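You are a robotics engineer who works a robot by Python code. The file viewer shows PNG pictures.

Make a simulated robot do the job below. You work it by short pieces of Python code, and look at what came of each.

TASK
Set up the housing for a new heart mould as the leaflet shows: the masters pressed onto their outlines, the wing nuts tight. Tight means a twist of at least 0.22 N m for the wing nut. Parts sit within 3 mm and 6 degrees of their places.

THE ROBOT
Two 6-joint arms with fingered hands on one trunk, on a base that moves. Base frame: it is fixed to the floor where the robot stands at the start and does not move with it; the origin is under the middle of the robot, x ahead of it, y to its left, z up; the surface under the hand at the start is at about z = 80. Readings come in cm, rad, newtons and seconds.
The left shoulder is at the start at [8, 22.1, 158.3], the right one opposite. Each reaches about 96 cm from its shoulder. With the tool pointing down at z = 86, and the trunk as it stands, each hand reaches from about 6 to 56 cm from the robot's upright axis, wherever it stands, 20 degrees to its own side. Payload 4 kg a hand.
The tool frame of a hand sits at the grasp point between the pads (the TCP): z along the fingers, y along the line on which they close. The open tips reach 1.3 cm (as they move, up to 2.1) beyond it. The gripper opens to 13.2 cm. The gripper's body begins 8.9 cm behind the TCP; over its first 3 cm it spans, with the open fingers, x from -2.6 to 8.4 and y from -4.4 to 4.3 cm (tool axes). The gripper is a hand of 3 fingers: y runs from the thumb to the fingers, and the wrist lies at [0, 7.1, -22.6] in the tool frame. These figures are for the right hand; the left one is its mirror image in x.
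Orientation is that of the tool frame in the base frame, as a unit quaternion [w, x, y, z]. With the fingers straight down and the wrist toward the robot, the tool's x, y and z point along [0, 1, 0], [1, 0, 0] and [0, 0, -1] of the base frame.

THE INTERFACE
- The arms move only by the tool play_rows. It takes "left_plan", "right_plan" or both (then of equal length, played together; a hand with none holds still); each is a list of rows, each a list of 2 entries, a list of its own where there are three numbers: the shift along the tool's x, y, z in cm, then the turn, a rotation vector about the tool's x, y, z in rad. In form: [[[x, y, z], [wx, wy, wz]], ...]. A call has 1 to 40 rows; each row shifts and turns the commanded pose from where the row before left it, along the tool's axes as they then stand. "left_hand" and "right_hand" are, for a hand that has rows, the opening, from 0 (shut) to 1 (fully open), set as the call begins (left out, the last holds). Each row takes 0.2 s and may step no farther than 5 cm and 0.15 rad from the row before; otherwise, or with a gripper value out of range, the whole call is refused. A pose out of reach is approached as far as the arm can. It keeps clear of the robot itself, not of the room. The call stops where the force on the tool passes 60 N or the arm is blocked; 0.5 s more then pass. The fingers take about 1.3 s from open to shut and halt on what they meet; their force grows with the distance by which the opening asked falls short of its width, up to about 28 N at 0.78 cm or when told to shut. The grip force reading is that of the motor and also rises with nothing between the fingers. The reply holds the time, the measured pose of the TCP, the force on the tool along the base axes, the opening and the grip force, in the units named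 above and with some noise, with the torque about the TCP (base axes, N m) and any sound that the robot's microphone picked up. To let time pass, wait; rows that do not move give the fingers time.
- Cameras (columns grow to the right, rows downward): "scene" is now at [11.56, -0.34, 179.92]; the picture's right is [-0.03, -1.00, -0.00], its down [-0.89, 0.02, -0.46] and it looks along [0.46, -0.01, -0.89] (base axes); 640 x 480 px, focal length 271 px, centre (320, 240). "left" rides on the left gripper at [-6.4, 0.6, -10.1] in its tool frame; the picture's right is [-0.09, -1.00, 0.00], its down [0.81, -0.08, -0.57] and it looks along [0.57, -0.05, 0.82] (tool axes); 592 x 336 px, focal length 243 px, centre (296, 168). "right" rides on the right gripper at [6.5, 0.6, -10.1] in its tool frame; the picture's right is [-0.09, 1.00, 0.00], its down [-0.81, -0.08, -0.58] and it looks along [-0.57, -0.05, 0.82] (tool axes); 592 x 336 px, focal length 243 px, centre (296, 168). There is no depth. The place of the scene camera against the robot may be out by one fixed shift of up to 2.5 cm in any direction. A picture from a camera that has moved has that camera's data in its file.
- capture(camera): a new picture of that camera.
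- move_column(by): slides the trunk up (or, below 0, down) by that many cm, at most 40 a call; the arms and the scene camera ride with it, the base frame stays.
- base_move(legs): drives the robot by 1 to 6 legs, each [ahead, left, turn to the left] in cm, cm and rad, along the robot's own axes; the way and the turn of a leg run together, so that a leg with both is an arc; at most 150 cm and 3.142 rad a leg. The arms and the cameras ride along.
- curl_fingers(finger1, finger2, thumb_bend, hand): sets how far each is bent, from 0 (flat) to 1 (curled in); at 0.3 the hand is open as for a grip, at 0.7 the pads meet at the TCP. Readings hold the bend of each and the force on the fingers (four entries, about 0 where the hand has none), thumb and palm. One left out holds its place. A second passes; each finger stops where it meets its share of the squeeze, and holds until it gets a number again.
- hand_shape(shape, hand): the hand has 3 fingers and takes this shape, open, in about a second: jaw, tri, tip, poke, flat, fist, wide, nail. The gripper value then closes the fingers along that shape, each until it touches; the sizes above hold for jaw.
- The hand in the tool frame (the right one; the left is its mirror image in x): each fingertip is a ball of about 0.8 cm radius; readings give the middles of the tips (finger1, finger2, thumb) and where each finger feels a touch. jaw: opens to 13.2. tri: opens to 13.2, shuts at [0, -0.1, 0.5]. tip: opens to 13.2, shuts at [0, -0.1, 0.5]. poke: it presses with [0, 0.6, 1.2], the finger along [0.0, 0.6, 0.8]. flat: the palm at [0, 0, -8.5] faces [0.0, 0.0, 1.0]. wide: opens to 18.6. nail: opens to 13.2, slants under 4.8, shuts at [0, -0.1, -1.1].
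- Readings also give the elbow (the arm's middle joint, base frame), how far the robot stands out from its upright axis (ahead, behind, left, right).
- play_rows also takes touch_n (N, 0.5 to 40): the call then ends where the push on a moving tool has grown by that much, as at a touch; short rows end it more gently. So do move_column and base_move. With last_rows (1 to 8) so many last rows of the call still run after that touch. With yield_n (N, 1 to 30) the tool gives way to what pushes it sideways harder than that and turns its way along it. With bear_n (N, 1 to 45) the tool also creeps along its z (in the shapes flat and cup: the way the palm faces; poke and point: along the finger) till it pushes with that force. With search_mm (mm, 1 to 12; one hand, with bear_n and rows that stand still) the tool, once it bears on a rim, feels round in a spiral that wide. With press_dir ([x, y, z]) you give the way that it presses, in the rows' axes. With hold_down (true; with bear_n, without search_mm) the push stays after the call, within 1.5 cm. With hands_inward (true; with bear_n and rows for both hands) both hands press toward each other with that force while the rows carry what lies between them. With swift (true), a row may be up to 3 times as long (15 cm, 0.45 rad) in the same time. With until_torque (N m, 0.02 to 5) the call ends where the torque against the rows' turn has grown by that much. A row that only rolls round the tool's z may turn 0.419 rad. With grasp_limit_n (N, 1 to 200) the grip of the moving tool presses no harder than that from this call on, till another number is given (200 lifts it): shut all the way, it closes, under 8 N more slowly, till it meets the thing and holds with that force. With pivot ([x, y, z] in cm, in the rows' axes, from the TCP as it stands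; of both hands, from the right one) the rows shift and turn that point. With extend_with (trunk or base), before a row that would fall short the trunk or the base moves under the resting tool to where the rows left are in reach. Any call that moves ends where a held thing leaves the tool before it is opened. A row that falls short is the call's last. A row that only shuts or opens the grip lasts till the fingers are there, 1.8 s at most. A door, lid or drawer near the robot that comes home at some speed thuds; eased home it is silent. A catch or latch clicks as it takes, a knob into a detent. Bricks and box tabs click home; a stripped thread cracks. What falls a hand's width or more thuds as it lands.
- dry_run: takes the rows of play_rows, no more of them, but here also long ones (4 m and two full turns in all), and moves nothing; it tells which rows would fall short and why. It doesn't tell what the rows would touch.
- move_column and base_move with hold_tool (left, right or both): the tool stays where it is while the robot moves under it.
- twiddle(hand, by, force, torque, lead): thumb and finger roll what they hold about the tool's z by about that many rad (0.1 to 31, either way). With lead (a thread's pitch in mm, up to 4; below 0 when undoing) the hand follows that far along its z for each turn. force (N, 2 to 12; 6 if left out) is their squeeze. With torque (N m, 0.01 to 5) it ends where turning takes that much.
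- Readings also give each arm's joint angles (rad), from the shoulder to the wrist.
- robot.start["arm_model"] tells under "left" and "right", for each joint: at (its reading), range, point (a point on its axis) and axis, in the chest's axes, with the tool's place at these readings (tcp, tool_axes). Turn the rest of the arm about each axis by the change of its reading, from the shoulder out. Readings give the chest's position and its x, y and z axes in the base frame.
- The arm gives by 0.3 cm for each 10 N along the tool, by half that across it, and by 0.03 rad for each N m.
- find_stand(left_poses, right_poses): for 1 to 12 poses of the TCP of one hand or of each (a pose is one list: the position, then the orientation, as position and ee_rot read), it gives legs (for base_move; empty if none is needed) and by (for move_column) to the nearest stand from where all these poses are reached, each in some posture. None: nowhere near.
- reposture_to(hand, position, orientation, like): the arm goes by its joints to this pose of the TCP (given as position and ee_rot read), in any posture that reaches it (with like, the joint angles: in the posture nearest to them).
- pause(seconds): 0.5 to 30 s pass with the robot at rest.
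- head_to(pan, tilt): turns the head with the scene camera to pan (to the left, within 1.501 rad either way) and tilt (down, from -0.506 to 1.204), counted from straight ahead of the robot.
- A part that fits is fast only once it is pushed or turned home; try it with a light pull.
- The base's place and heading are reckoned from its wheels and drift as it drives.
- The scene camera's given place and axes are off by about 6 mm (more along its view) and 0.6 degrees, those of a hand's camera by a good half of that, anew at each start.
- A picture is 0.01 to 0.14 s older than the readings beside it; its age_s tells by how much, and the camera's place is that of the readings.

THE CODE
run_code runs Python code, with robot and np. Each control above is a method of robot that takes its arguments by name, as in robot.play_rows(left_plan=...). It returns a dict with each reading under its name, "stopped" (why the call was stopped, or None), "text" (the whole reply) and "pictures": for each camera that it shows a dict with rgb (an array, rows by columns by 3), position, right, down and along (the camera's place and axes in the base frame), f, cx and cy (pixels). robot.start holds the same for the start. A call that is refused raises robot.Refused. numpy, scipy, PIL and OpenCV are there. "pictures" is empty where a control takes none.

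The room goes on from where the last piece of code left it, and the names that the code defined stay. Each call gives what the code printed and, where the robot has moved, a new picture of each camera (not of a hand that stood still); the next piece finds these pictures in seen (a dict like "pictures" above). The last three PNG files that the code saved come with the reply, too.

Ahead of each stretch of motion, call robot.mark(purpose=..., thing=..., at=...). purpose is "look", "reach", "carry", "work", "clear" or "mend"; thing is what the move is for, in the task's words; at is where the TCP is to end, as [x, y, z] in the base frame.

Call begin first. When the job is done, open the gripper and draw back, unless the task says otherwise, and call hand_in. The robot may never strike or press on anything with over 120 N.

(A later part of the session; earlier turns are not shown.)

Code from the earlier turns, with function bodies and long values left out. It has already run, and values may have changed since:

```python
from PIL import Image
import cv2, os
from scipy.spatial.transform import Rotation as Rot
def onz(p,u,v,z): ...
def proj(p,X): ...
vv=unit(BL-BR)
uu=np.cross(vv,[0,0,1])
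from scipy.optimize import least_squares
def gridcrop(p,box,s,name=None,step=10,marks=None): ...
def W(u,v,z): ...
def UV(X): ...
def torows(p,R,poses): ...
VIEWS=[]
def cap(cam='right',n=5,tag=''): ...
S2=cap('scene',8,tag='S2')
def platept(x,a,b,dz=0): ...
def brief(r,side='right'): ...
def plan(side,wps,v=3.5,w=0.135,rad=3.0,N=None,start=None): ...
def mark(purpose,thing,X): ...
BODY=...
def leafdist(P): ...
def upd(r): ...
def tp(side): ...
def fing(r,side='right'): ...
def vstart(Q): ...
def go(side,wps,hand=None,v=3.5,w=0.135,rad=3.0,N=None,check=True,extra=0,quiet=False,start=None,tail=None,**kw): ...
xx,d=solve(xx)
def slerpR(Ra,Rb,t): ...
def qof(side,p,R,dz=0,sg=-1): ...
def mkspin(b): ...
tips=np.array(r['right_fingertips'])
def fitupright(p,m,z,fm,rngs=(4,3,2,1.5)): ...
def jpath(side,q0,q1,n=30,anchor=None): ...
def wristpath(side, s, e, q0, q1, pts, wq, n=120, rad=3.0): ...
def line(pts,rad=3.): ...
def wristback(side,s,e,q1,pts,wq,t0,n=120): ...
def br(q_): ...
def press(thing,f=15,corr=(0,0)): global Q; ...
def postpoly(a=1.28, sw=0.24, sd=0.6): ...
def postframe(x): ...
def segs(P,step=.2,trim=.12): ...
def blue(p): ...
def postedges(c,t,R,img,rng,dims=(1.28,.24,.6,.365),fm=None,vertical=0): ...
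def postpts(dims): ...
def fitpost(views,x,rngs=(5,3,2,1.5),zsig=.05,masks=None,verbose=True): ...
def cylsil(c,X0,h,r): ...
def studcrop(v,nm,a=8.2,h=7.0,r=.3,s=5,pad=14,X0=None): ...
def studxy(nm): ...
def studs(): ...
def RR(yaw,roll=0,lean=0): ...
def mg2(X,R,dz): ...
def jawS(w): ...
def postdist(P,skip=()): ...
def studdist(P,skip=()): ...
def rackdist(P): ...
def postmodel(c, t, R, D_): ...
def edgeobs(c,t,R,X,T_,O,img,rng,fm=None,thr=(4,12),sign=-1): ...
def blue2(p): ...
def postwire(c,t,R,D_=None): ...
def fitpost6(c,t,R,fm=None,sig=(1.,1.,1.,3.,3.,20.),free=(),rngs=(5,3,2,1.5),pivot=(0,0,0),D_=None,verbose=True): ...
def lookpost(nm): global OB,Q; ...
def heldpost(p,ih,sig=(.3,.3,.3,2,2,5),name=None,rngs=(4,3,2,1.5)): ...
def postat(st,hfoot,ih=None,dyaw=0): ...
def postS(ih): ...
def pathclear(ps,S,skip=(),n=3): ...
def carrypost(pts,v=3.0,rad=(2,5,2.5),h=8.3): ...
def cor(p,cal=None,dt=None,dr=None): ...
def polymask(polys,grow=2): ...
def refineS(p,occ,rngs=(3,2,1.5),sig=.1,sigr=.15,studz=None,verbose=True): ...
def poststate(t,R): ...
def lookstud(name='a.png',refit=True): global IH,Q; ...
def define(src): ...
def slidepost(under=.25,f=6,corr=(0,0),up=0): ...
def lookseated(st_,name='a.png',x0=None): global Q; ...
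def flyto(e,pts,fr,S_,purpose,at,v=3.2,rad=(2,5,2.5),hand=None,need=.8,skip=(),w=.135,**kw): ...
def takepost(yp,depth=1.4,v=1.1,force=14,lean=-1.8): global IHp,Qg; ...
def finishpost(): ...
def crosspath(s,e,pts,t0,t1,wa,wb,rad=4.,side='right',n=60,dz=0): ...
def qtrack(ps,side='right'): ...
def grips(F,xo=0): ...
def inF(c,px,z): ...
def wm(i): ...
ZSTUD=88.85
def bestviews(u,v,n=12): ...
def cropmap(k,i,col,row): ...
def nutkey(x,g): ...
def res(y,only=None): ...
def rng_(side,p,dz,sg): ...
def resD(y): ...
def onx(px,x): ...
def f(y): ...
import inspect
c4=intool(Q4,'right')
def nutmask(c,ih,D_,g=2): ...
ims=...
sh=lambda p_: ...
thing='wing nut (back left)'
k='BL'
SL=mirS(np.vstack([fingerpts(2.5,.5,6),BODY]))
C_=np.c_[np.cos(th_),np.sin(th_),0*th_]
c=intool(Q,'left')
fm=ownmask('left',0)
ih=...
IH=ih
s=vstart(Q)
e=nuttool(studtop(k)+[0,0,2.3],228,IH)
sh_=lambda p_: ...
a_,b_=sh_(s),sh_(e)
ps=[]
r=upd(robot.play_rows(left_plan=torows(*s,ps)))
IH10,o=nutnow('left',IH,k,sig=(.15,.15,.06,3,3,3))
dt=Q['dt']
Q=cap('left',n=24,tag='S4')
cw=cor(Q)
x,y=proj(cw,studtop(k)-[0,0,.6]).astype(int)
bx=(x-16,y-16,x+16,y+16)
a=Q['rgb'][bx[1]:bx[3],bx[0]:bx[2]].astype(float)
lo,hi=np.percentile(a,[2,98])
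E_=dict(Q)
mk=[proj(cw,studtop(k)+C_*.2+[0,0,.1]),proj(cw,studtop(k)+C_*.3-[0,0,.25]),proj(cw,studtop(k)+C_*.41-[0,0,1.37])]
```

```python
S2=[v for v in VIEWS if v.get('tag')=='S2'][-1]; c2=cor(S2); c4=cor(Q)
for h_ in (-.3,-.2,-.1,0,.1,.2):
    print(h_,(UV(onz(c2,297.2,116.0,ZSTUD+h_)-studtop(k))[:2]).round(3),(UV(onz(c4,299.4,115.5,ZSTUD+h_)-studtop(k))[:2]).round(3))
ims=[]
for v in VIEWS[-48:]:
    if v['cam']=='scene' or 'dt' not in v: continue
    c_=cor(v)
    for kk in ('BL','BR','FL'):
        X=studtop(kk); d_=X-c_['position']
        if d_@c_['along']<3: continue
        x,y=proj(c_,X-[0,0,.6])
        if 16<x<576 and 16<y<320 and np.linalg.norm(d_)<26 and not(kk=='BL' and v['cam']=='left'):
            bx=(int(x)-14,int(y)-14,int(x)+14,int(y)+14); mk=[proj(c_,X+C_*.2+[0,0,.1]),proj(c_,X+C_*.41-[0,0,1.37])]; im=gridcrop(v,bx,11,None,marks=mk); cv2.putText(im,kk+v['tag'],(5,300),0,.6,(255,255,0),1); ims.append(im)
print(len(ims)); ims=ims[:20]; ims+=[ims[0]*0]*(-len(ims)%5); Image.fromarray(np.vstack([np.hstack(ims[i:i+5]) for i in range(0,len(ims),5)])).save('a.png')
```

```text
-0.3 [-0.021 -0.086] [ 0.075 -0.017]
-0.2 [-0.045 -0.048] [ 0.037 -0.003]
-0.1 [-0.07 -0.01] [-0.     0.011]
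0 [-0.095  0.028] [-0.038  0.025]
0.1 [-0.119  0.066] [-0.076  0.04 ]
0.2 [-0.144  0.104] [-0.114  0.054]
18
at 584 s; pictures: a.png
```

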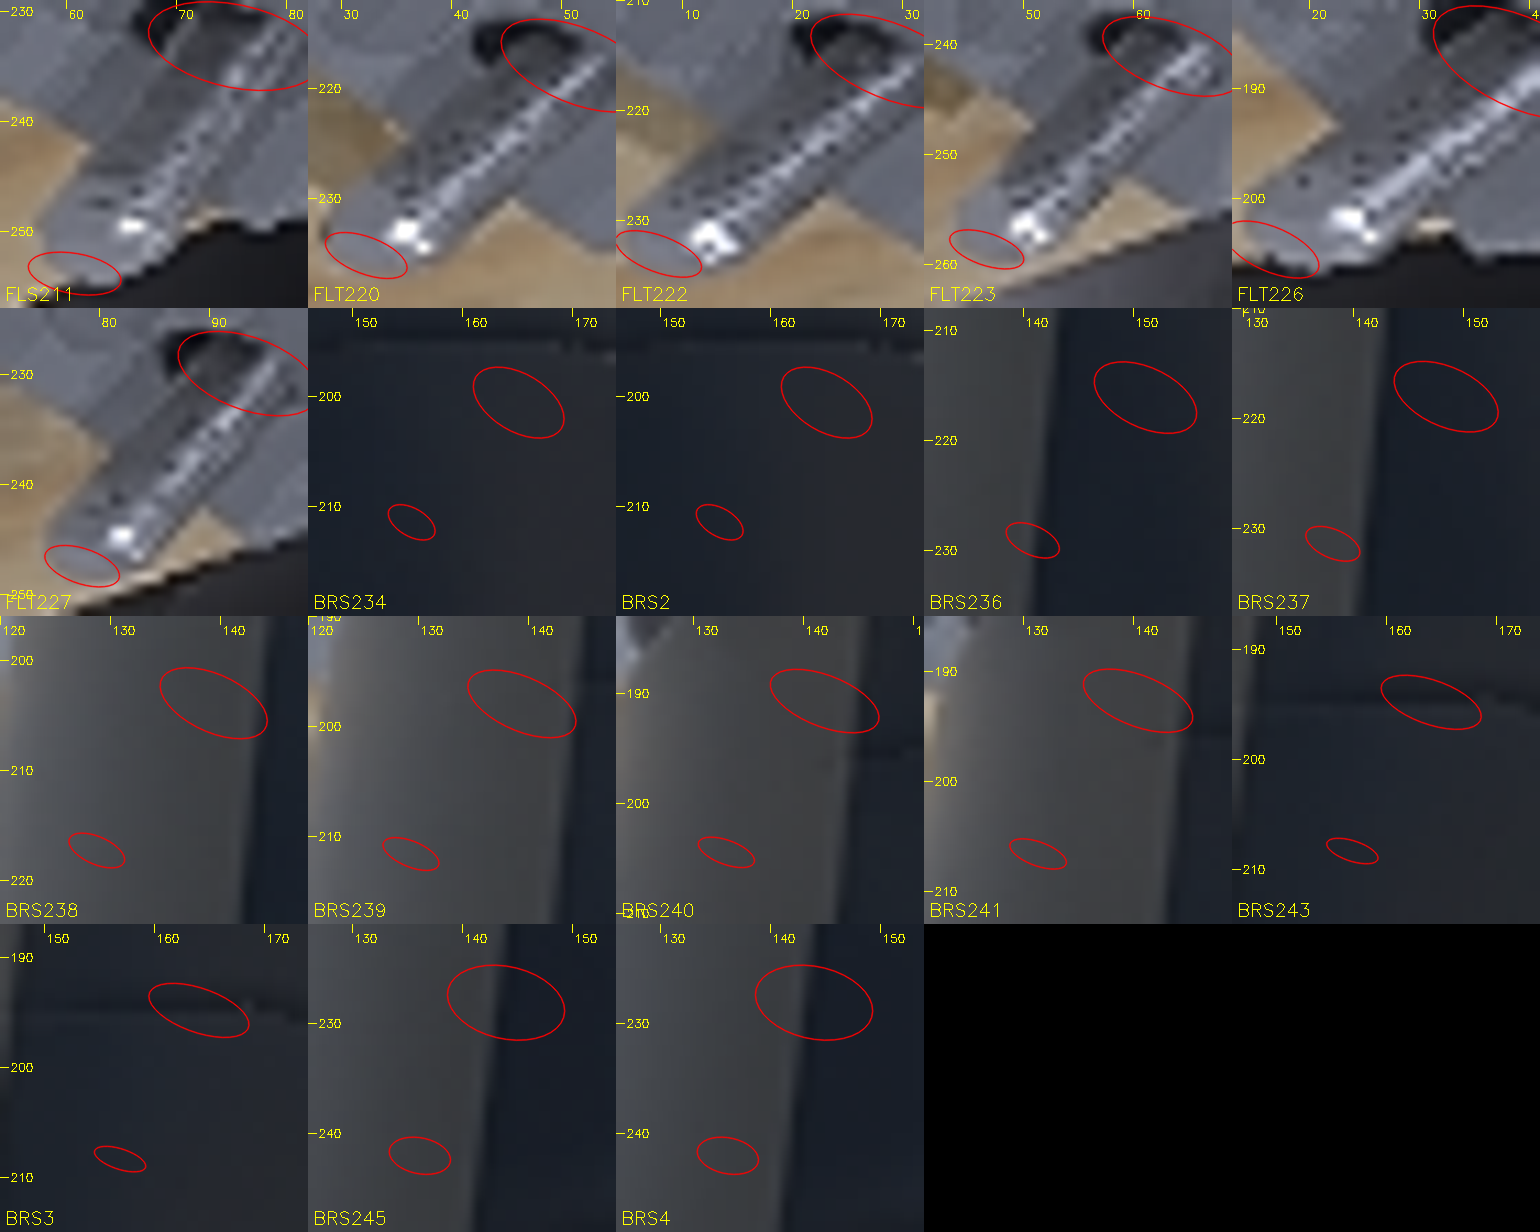

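```python
IH=(IH10[0],slerpR(IH[1],IH10[1],.6)); s=vstart(Q); AIM=W(-.07,.05,0)
ps=[nuttool(studtop(k)+AIM+[0,0,h_],228,IH) for h_ in (1.7,1.2,.8,.55,.42)]
mark('carry',thing,nuttool(studtop(k)-[0,0,.9],228,IH)[0])
r=upd(robot.play_rows(left_plan=torows(*s,ps),touch_n=2)); brief(r,'left'); fing(r,'left')
IH11,o=nutnow('left',IH,k,sig=(.05,.05,.02,1.5,1.5,1.5))
```

```text
t584.8 left uvz [ 61.36 -13.88  91.88] yaw 228.1 tilt [0.92 6.03] F [-0.   0.3  0. ] w 1.92 gf 0.1 stop: stopped in row 3 (left hand): the held thing left the tool; the commanded pose is now the measured one
   > stopped in row 3 (left hand): the held thing left the tool; the commanded pose is now the measured one
   tips [[-1.26, 2.41, 0.55], [1.18, 0.33, 0.11], [-0.05, -0.76, 0.34]] ff [0.0, 0.0, 0.1, 0.0, 0.0, 0.0] T [0.0, 0.0, 0.01]
sil fit: base [-0.14  0.05  1.65] axis [-0.115 -0.03  -0.993] al -42.2 rms 0.50 n 39 {} sd [0.015 0.025 0.02  0.021 0.015 0.018]
frame fit: shift [-0.03  0.05  0.05] rot [ 0.14 -0.02 -0.22] rms 0.36 n 59
dt [-0.1  -0.    0.15]
nut base - stud top [0.15 0.12 1.54] tilt [-4.7 -0.3] heading -0.0
at 585 s; pictures: scene, left, a.png
```

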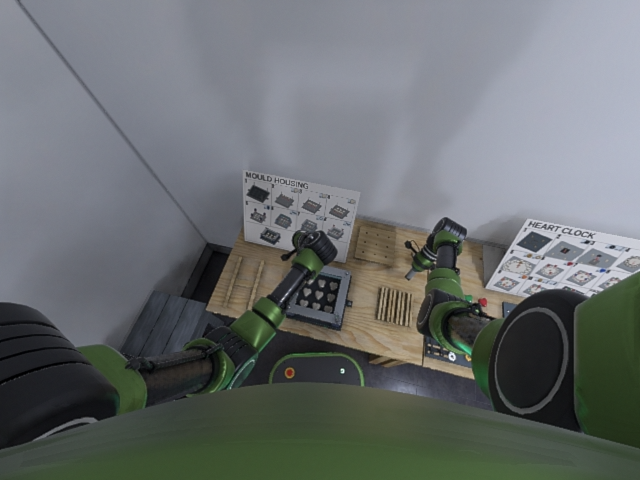

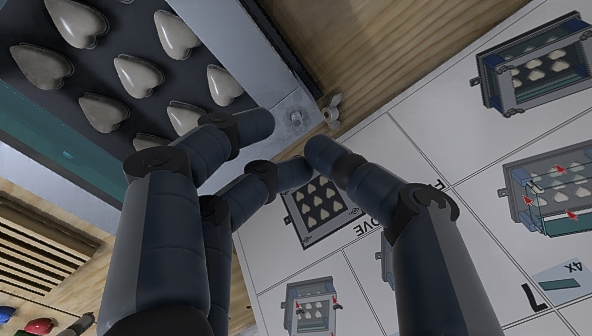

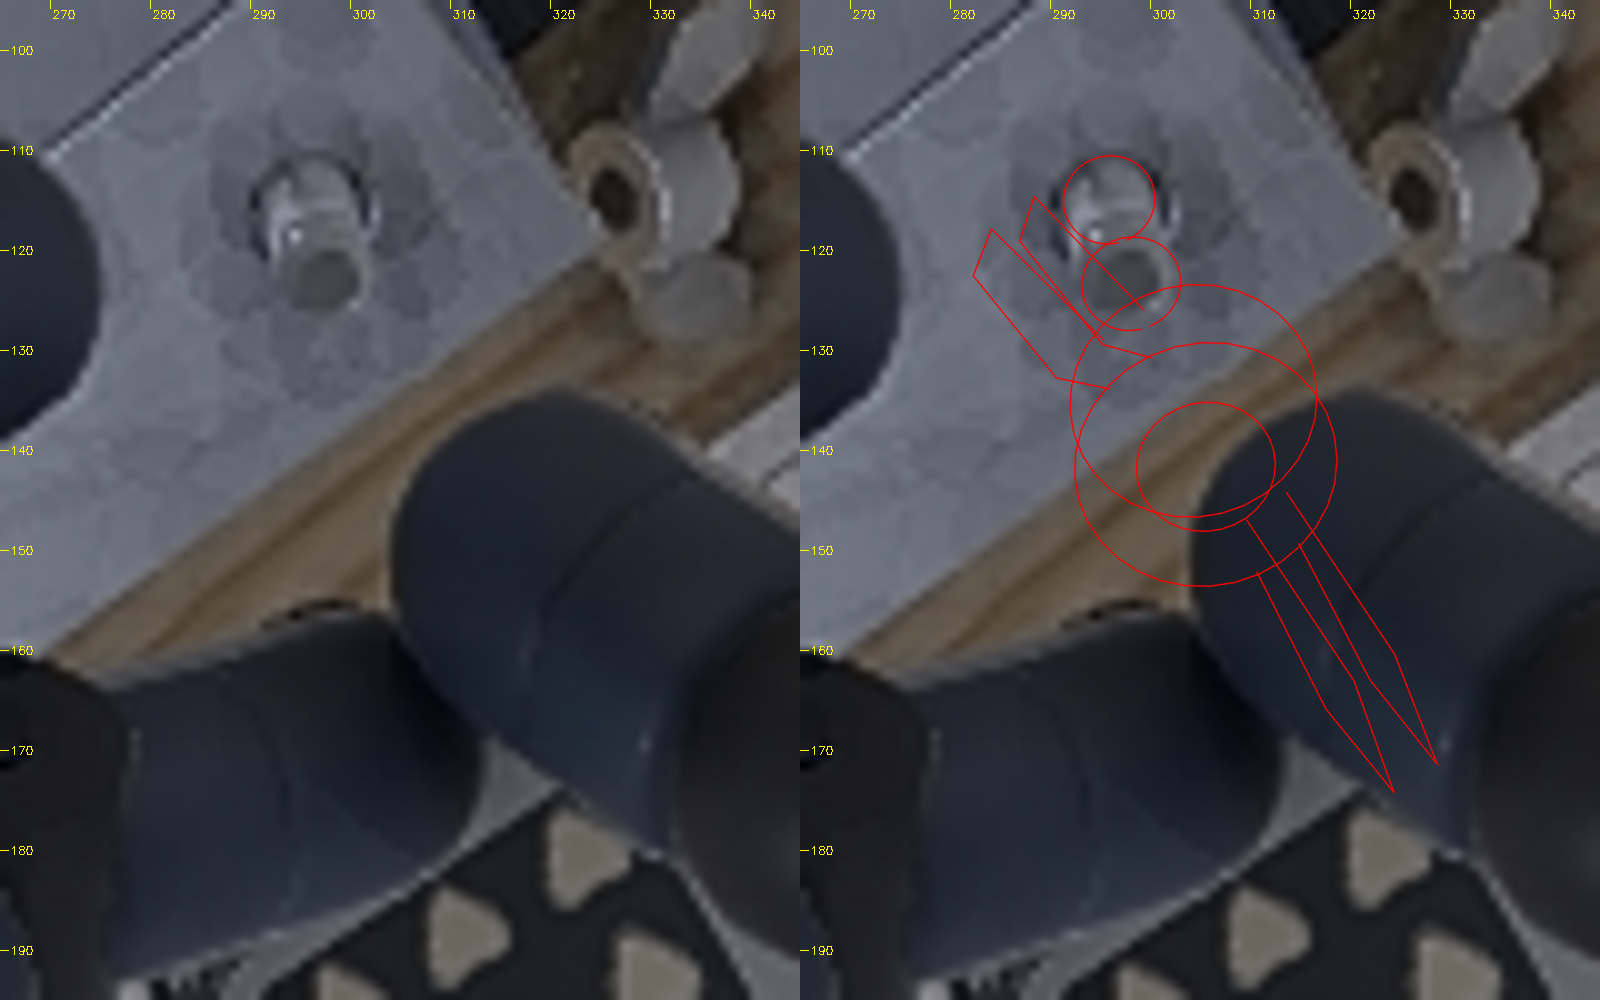

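```python
print(r['text'][-600:])
dt=Q['dt']; Q=cap('left',n=20,tag='F1'); Q['dt']=dt; cw=cor(Q)
E_=dict(Q); E_['rgb']=np.clip((Q['rgb'].astype(float)-15)*1.9,0,255).astype(np.uint8)
Image.fromarray(gridcrop(E_,(295,75,375,145),14,None)).save('a.png')
Image.fromarray(Q['rgb']).resize((1184,672),Image.BICUBIC).save('b.png')
print(UV(onz(cw,331,115,80.8)),UV(cw['position']))
Qs=cap('scene',n=8); Image.fromarray(gridcrop(Qs,(270,230,350,290),12,None)).save('c.png')
```

```text
[-1.18, 2.99, 0.6], [-0.03, -3.04, 0.39]]
right_joint angles: [0.452, 0.276, 0.0, 0.983, 0.237, -1.813, 0.408]
right_elbow: [54.84, -39.59, 121.9]
left joints allow a turn about the tool's z of: [0.873, -1.396]
trunk travel left (down, up): [-82.1, 1.9]
robot x, y, heading: [23.23, -26.03, 0.538]
stands out: [55.3, 29.0, 31.9, 48.2]
chest position: [23.33, -26.07, 156.84]
chest axes: [[0.8561, 0.5168, -0.0021], [-0.5168, 0.8561, 0.0009], [0.0022, 0.0003, 1.0]]
head pan, tilt: [-0.026, 1.086]
stopped in row 3 (left hand): the held thing left the tool; the commanded pose is now the measured one
[ 65.39962772 -12.11116656  80.8       ] [ 55.62785979 -11.54165266 102.50558201]
at 585 s; pictures: a.png, b.png, c.png
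```

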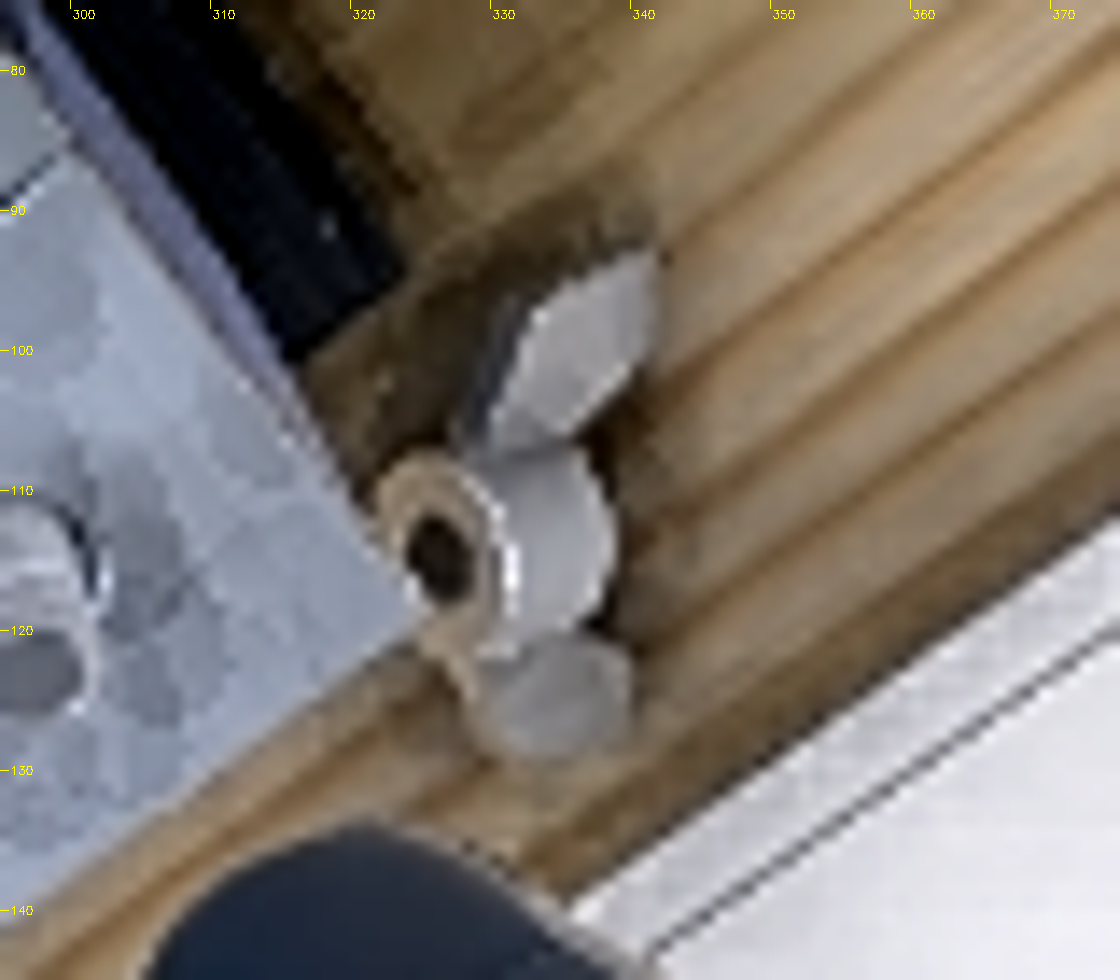

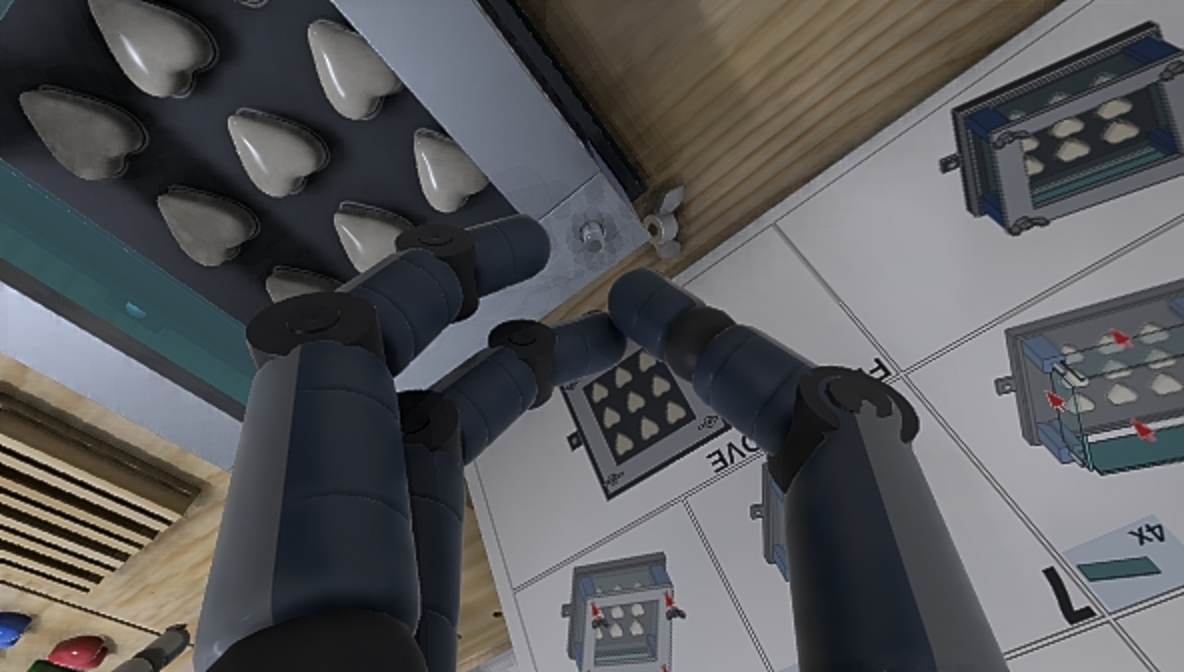

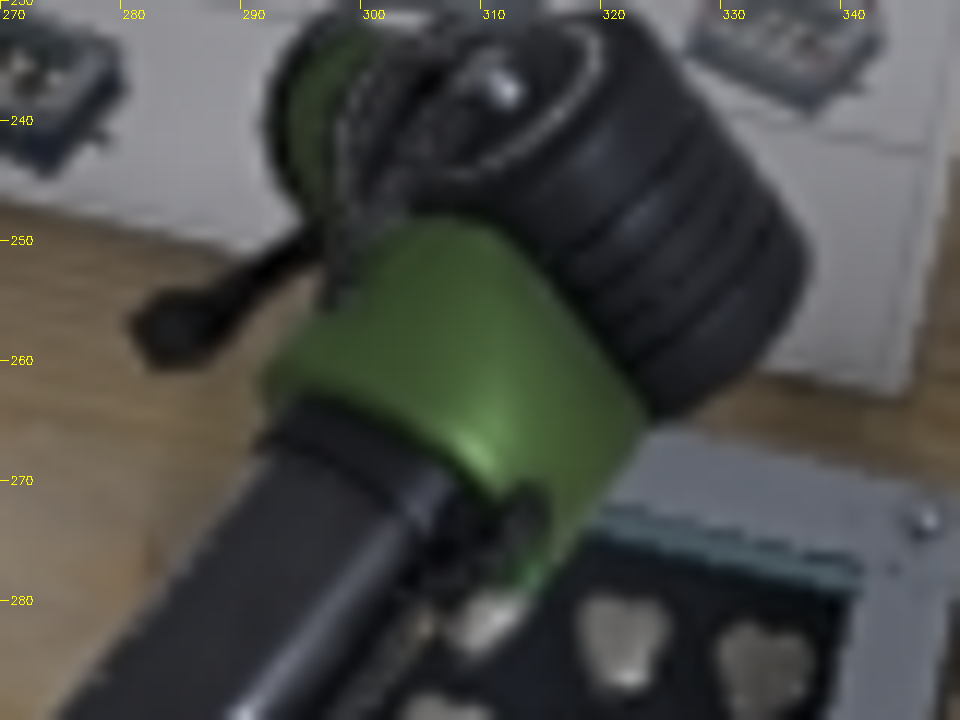

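```python
w_=wingpoly(ND); t_=ND['t']
def fitpts(c,obs,x0,prior=None):
    def f(x):
        R=Rot.from_rotvec(x[3:]).as_matrix(); out=[(proj(c,x[:3]+R@np.array(p))-np.array(q))*w for p,q,w in obs]
        th=np.linspace(0,2*np.pi,36); C=np.c_[np.cos(th),np.sin(th),0*th]*.68; P=np.vstack([C,C+[0,0,.9]]+[np.c_[w_[:,0]*sx,np.full(5,sy*t_),w_[:,1]] for sx in (1,-1) for sy in (1,-1)])
        return np.r_[np.concatenate(out),((x[:3]+P@R.T)[:,2].min()-80)*30]
    o=least_squares(f,x0); return o.x,o.cost
best=[]
for sy in (1,-1):
    obs=[((0,0,0),(326.4,114.8),2),((w_[1,0],sy*t_,w_[1,1]),(333,97),1),((w_[2,0],sy*t_,w_[2,1]),(341.7,92.5),1),((w_[3,0],sy*t_,w_[3,1]),(341,100),.6),((w_[4,0],sy*t_,w_[4,1]),(336,107),.6),((w_[0,0],sy*t_,w_[0,1]),(330,106.5),.6),
         ((-w_[1,0],sy*t_,w_[1,1]),(331,129),.4),((-w_[2,0],sy*t_,w_[2,1]),(339,128.5),.4),((-w_[4,0],sy*t_,w_[4,1]),(336.5,120),.6),((-w_[0,0],sy*t_,w_[0,1]),(330,122),.5)]
    for i in range(12):
        x,cst=fitpts(cw,obs,np.r_[onz(cw,326.4,114.8,80.8),Rot.random(random_state=i).as_rotvec()]); best.append((cst,sy,x))
best.sort(key=lambda b:b[0]); seen_=[]
for cst,sy,x in best:
    if any(abs(cst-c_)<.01 for c_ in seen_): continue
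    seen_.append(cst); R=Rot.from_rotvec(x[3:]).as_matrix(); print(round(cst,2),sy,UV(x[:3]).round(2),'x',UV(R[:,0]).round(2),'axis',UV(R[:,2]).round(2))
x=best[0][2]; OF=(x[:3],Rot.from_rotvec(x[3:]).as_matrix())
bx=(305,80,365,140); Image.fromarray(np.hstack([gridcrop(E_,bx,13,None),gridcrop(E_,bx,13,None,marks=nutwire(cw,*OF))])).save('a.png')
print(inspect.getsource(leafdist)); print(BODY.round(1)); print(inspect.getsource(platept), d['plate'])
```

```text
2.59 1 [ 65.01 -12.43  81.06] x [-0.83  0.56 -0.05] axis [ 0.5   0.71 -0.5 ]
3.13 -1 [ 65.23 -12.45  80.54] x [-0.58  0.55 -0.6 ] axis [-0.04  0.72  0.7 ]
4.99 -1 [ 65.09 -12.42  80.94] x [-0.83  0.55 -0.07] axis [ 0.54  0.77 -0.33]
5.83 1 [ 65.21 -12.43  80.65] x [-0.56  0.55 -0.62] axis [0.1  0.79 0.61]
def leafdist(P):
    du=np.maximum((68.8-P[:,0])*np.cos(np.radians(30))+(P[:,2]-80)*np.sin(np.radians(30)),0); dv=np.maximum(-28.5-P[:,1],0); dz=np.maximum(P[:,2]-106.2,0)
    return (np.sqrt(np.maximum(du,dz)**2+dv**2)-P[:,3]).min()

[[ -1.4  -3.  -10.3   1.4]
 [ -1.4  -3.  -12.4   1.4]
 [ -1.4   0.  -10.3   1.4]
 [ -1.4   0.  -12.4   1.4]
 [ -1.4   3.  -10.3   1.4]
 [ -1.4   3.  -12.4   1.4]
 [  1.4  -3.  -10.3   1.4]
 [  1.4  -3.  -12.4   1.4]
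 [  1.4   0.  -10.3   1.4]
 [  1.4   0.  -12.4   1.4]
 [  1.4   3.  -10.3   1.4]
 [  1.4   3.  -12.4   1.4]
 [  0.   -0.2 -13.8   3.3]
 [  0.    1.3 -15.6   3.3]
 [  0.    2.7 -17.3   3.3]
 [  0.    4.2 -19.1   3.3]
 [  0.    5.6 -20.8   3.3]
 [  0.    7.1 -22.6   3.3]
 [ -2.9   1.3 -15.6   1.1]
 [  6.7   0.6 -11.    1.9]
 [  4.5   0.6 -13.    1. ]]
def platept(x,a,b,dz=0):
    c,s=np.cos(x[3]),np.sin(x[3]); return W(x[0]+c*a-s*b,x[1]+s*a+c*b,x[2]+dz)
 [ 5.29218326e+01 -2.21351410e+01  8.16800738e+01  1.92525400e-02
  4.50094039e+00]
at 585 s; pictures: a.png
```

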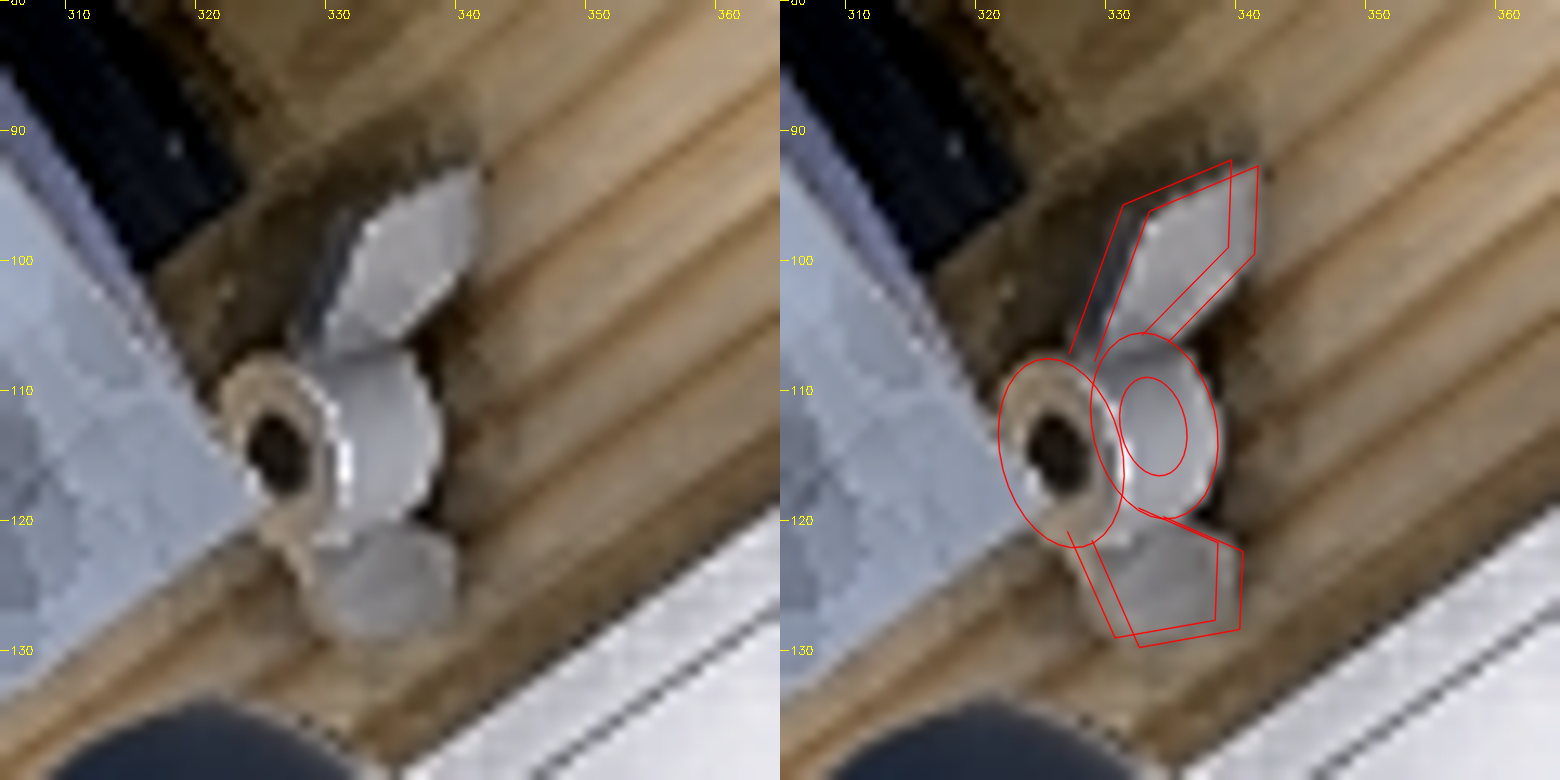

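```python
for z_ in (80,80.5,81,81.7): print(z_,UV(onz(cw,324.3,94.3,z_)).round(2),UV(onz(cw,316.5,101,z_)).round(2))
define('''
def forkpose(X,yaw,lean=8,yf=4.85,xf=0.):
    R=RR(yaw,0,lean); return X-R@np.array([xf,yf,.52]),R
''')
S8=mirS(jawS(8.)); X0=W(65.6,-14.6,81.2); e0=forkpose(X0,273); eh=forkpose(X0+[0,0,8.2],273)
s=tp('left'); wps=[(s[0]+W(.5,.5,1.0),slerpR(s[1],eh[1],.2)),eh]
_,ps,rows=plan('left',wps,v=1.6,w=.135,rad=[.6],start=s); print(len(rows),pathclear([s]+ps,S8),houseclear([s]+ps,S8),qtrack(ps,'left')[:,7].round(2))
dn=[forkpose(X0+[0,0,h_],273) for h_ in (8.2,6,4,2,0)]+[forkpose(W(u_,v_,81.2),y_) for u_,v_,y_ in ((65.6,-11,273),(65.2,-8,277),(64.6,-5,277))]
print(pathclear(dn,S8),houseclear(dn,S8),qtrack(dn,'left')[:,7].round(2))
print(robot.dry_run(left_plan=torows(*s,ps+dn))['text'])
```

```text
80 [ 63.64 -11.55  80.  ] [ 63.71 -12.49  80.  ]
80.5 [ 63.47 -11.55  80.5 ] [ 63.53 -12.47  80.5 ]
81 [ 63.29 -11.55  81.  ] [ 63.35 -12.44  81.  ]
81.7 [ 63.04 -11.55  81.7 ] [ 63.1  -12.42  81.7 ]
8 [ 1.5  2.5  5.6 26.2] [2.8, 3.2, 3.1, 2.6, 2.2, 1.8, 1.8, 1.9] [0.68 0.61 0.55 0.5  0.46 0.42 0.4  0.39]
[ 2.1  1.1  1.5 27.5] [1.1, 1.1, 1.0, 0.9, 0.9, 1.2, 3.3] [0.39 0.45 0.53 0.3   nan  nan  nan 0.29]
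left hand would fall short: row 13 (row 13: the arm is stretched; short by 1.3 cm and 0.0 rad; another posture of the arm reaches the last pose; with extend_with the robot looks for a place from which the rows are in reach)
left fingertips at the last pose, as now bent (base frame): [[61.8, 13.3, 81.5], [63.3, 16.1, 82.3], [61.8, 16.7, 82.3]]
at 585 s; pictures: scene
```

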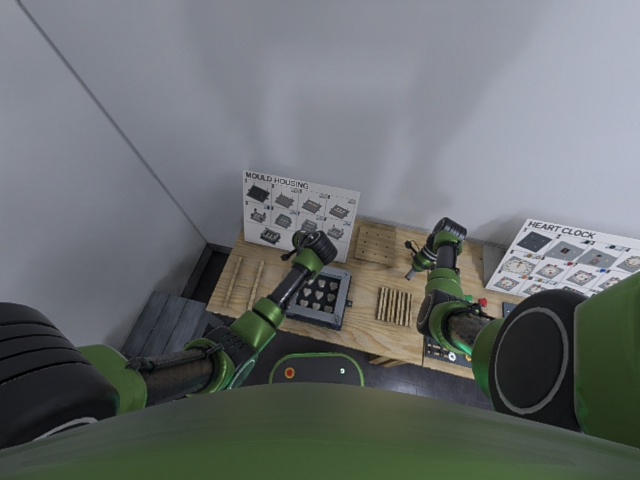

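```python
for lean in (2,0,-2,-4):
    for y in (262,268,273):
        dn=[forkpose(X0+[0,0,h_],y,lean) for h_ in (8.2,4,0)]+[forkpose(W(u_,v_,81.2),y+dy,lean) for u_,v_,dy in ((65.6,-11,0),(65.2,-8,4),(64.6,-5,4))]
        print(lean,y,[round(float(qof('left',*p_)[1]),2) for p_ in dn],pathclear(dn,S8),min(houseclear(dn,S8)))
```

```text
2 262 [0.55, 0.67, -9.0, 0.35, 0.43, 0.52] [ 2.   1.   1.5 28.1] 0.8
2 268 [0.48, 0.62, -9.0, 0.25, 0.38, 0.49] [ 2.1  1.   1.5 28. ] 0.9
2 273 [0.43, 0.57, -9.0, -9.0, 0.33, 0.45] [ 2.1  1.1  1.5 27.9] 0.9
0 262 [0.56, 0.69, -9.0, 0.37, 0.45, 0.53] [ 2.1  1.   1.5 28.2] 0.9
0 268 [0.5, 0.63, -9.0, 0.31, 0.41, 0.5] [ 2.1  1.1  1.5 28.1] 0.9
0 273 [0.45, 0.58, -9.0, 0.24, 0.38, 0.48] [ 2.   1.1  1.5 28. ] 0.9
-2 262 [0.57, 0.71, 0.23, 0.37, 0.45, 0.53] [ 2.1  1.1  1.3 28.3] 0.9
-2 268 [0.51, 0.65, -9.0, 0.34, 0.43, 0.51] [ 2.1  1.1  1.5 28.2] 0.9
-2 273 [0.46, 0.6, -9.0, 0.31, 0.41, 0.5] [ 2.   1.1  1.5 28.1] 0.9
-4 262 [0.59, 0.72, 0.26, 0.37, 0.45, 0.52] [ 2.2  1.1  1.2 28.4] 0.9
-4 268 [0.53, 0.67, 0.22, 0.36, 0.44, 0.51] [ 2.1  1.1  1.5 28.2] 0.9
-4 273 [0.48, 0.62, -9.0, 0.35, 0.44, 0.51] [ 2.   1.1  1.5 28.1] 0.9
at 585 s; pictures: none, as the robot has not moved
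```

```python
YF=268; LF=1.5
dn=[forkpose(X0+[0,0,h_],YF,LF) for h_ in (8.2,4,0)]; print([round(float(qof('left',*p_,dz=-2)[1]),2) for p_ in dn])
eh=forkpose(X0+[0,0,8.4],YF,LF); s=tp('left'); wps=[(s[0]+W(.5,.5,1.0),slerpR(s[1],eh[1],.2)),eh]
mark('mend',thing,forkpose(X0,YF,LF)[0])
r=go('left',wps,hand=8/13.2,v=1.6,w=.135,rad=[.6],start=s); fing(r,'left')
r=upd(robot.move_column(by=-2,hold_tool='right')); brief(r,'left'); brief(r,'right')
dt=Q['dt']; Q=cap('left',n=10,tag='F2'); Q['dt']=dt; cw=housedt(Q,None,'left','BL')
Image.fromarray(gridcrop(Q,(0,0,592,336),2.5,None,step=50,marks=nutwire(cw,*OF))).save('a.png')
c_=cor(Q); print('balls',UV(c_['t']+tips('left')@c_['R'].T).round(2))
```

```text
[0.43, 0.55, 0.53]
t586.6 left uvz [65.94 -9.83 90.33] yaw 268.0 tilt [-0.03  1.22] F [-0.6  0.1 -0.5] w 7.89 gf 0.1 stop: None
   tips [[-1.21, 4.73, 0.51], [1.21, 4.77, 0.52], [0.07, -4.89, 0.36]] ff [0.0, 0.0, 0.0, 0.1, 0.0, 0.0] T [0.0, 0.0, 0.0]
t587.5 left uvz [65.87 -9.87 88.36] yaw 268.0 tilt [-0.11  1.33] F [0.2 0.  0.1] w 7.89 gf 0.0 stop: None
t587.5 right uvz [ 70.27 -54.65  84.39] yaw 326.7 tilt [ 4.38 -3.05] F [-0.1  0.2  0.2] w 4.17 gf 0.2 stop: None
frame fit: shift [ 0.05 -0.15 -0.14] rot [ 0.02 -0.01 -0.25] rms 0.38 n 32
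dt [-0.13  0.13  0.29]
balls [[ 64.37 -14.41  88.03]
 [ 66.79 -14.54  88.02]
 [ 65.98  -4.85  88.4 ]]
at 588 s; pictures: scene, left, a.png
```

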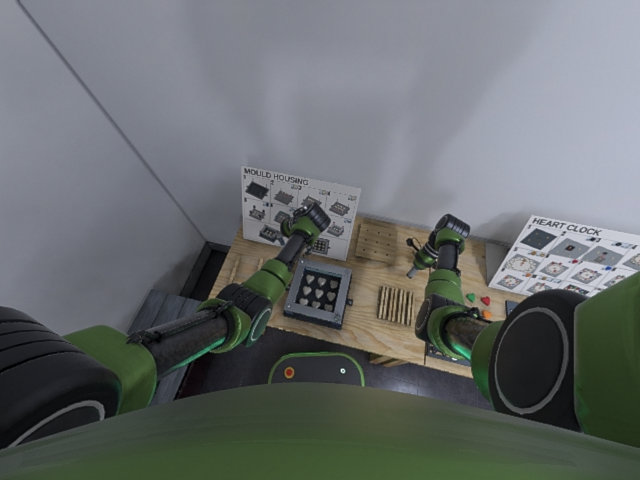

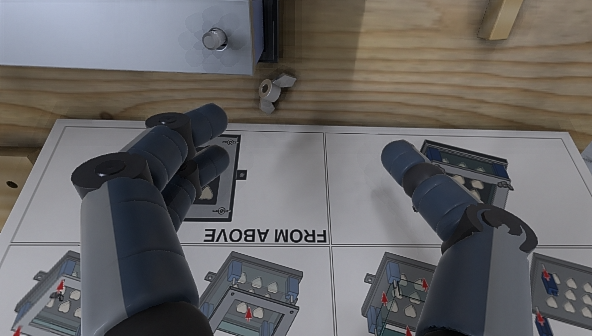

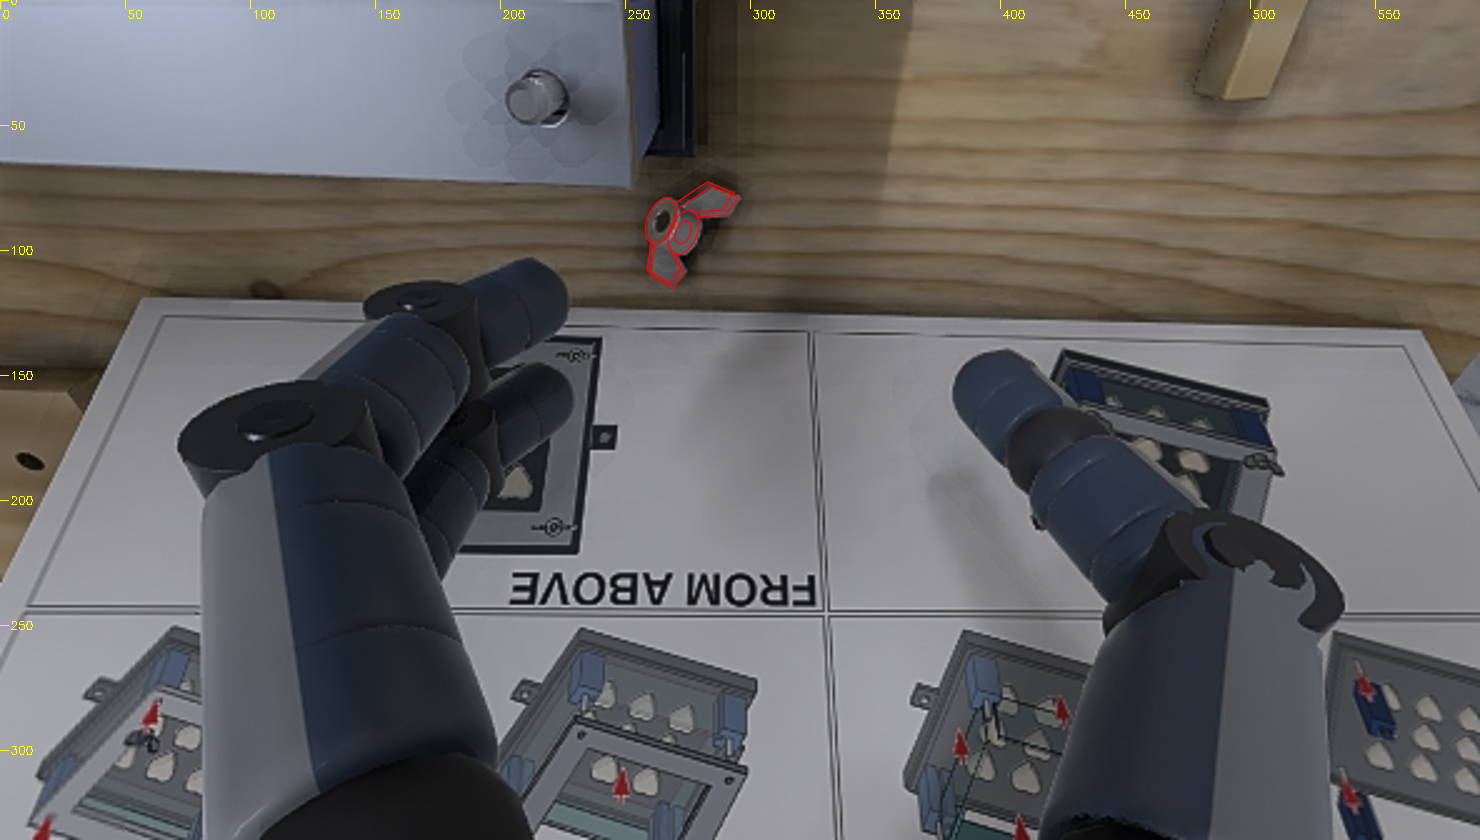

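```python
s=vstart(Q); fp=lambda u_,v_,z_,y_=YF: forkpose(W(u_,v_,z_),y_,LF,yf=4.75)
ps=[fp(65.65,-14.6,z_) for z_ in (87,85.5,84,82.7,81.8)]+[fp(65.65,-14.4,81.3),fp(65.65,-13.8,81.25),fp(65.65,-13,81.25),fp(65.65,-12,81.25),fp(65.6,-11,81.25,269),fp(65.5,-10,81.25,271),fp(65.35,-9,81.25,273),fp(65.15,-8,81.25,275),fp(64.95,-7,81.25,276),fp(64.8,-6.2,81.25,276)]
print(robot.dry_run(left_plan=torows(*s,ps))['text'])
r=upd(robot.play_rows(left_plan=torows(*s,ps),touch_n=4)); brief(r,'left'); fing(r,'left')
dt=Q['dt']; Q=cap('left',n=12,tag='F3'); Q['dt']=dt; c_=cor(Q); print('balls',UV(c_['t']+tips('left')@c_['R'].T).round(2))
Image.fromarray(gridcrop(Q,(170,90,330,220),8,None)).save('a.png')
```

```text
every row is in reach
left fingertips at the last pose, as now bent (base frame): [[63.3, 10.0, 81.0], [65.6, 10.8, 81.0], [61.0, 19.4, 81.4]]
t594.1 left uvz [64.46 -1.59 81.57] yaw 276.2 tilt [0.15 1.43] F [ 0.1  0.4 -1.4] w 7.92 gf 0.1 stop: None
   tips [[-1.26, 4.85, 0.48], [1.21, 4.77, 0.52], [0.07, -4.89, 0.36]] ff [0.2, 0.0, 0.0, 0.0, 0.0, 0.1] T [-0.02, 0.02, 0.02]
balls [[63.61 -6.41 81.25]
 [66.05 -6.06 81.22]
 [63.87  3.41 81.61]]
at 594 s; pictures: scene, left, a.png
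```

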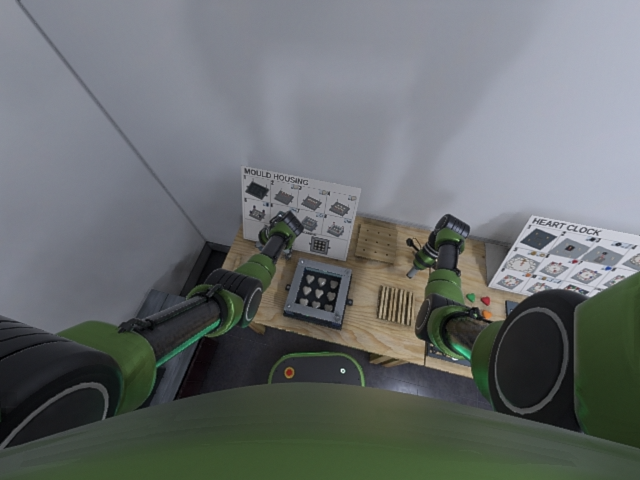

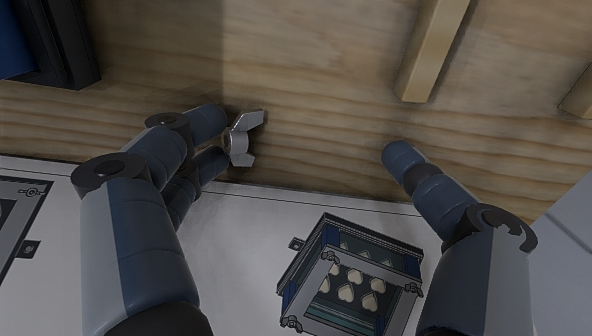

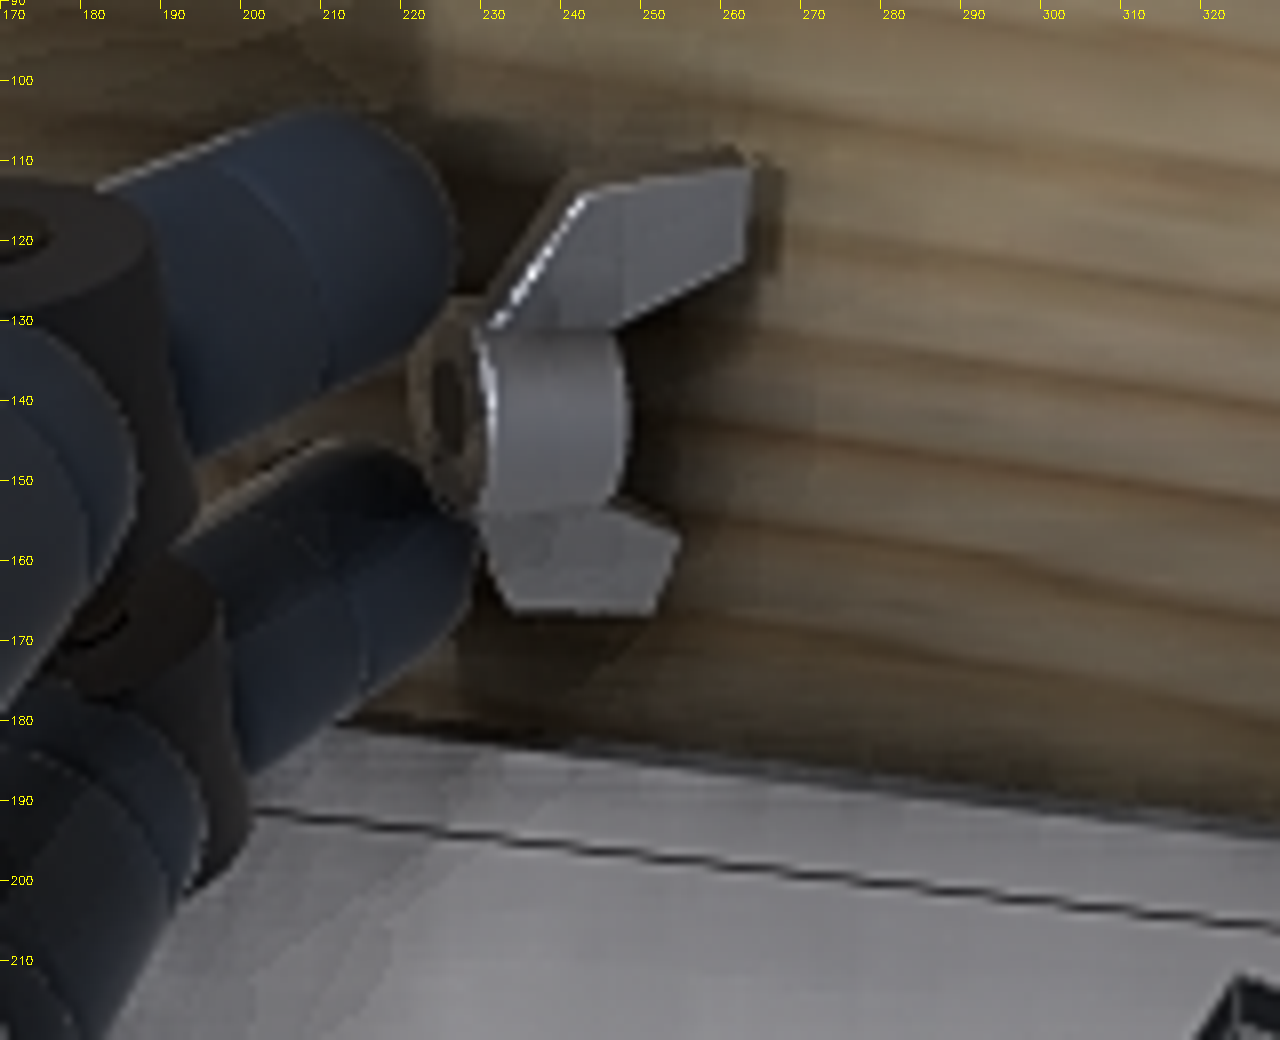

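```python
cw=cor(Q); best=[]
for sy in (1,-1):
  for sx in (1,-1):
    P_=lambda i,s_: (w_[i,0]*s_*sx,sy*t_,w_[i,1])
    obs=[((0,0,0),(226.3,141),1.5),(P_(1,1),(243,114.3),1),(P_(2,1),(263.7,110.8),1),(P_(3,1),(263,122),1),(P_(4,1),(246,131.3),.7),(P_(0,1),(232,131),.7),(P_(1,-1),(234,166.5),1),(P_(2,-1),(251.5,166.8),1),(P_(3,-1),(255,157.5),1),(P_(4,-1),(245.5,153.3),.7),(P_(0,-1),(230.5,154.3),.7)]
    for i in range(6):
        x,cst=fitpts(cw,obs,np.r_[onz(cw,226.3,141,81),Rot.random(random_state=i).as_rotvec()]); best.append((cst,sy,x))
best.sort(key=lambda b:b[0]); seen_=[]
for cst,sy,x in best:
    if any(abs(cst-c_)<.01 for c_ in seen_): continue
    seen_.append(cst); R=Rot.from_rotvec(x[3:]).as_matrix(); print(round(cst,2),sy,UV(x[:3]).round(2),'x',UV(R[:,0]).round(2),'axis',UV(R[:,2]).round(2))
x=best[0][2]; OF=(x[:3],Rot.from_rotvec(x[3:]).as_matrix())
Image.fromarray(gridcrop(Q,(190,95,290,185),10,None,marks=nutwire(cw,*OF)+[proj(cw,cw['t']+cw['R']@t3) for t3 in tips('left')[:2]])).save('a.png')
print('balls in nut',((cw['t']+tips('left')@cw['R'].T-OF[0])@OF[1]).round(2))
```

```text
9.93 1 [64.85 -5.5  81.05] x [-1.    0.06 -0.03] axis [ 0.07  0.86 -0.51]
16.34 1 [64.93 -5.47 80.99] x [ 1.   -0.06  0.06] axis [ 0.08  0.91 -0.4 ]
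22.15 -1 [64.61 -5.45 81.4 ] x [-0.39  0.   -0.92] axis [-0.44  0.88  0.19]
28.7 1 [64.66 -5.4  81.44] x [-0.38  0.   -0.93] axis [-0.35  0.93  0.14]
balls in nut [[ 1.17 -0.3  -0.96]
 [-1.25 -0.13 -0.47]
 [ 1.53  5.01  7.3 ]]
at 594 s; pictures: a.png
```

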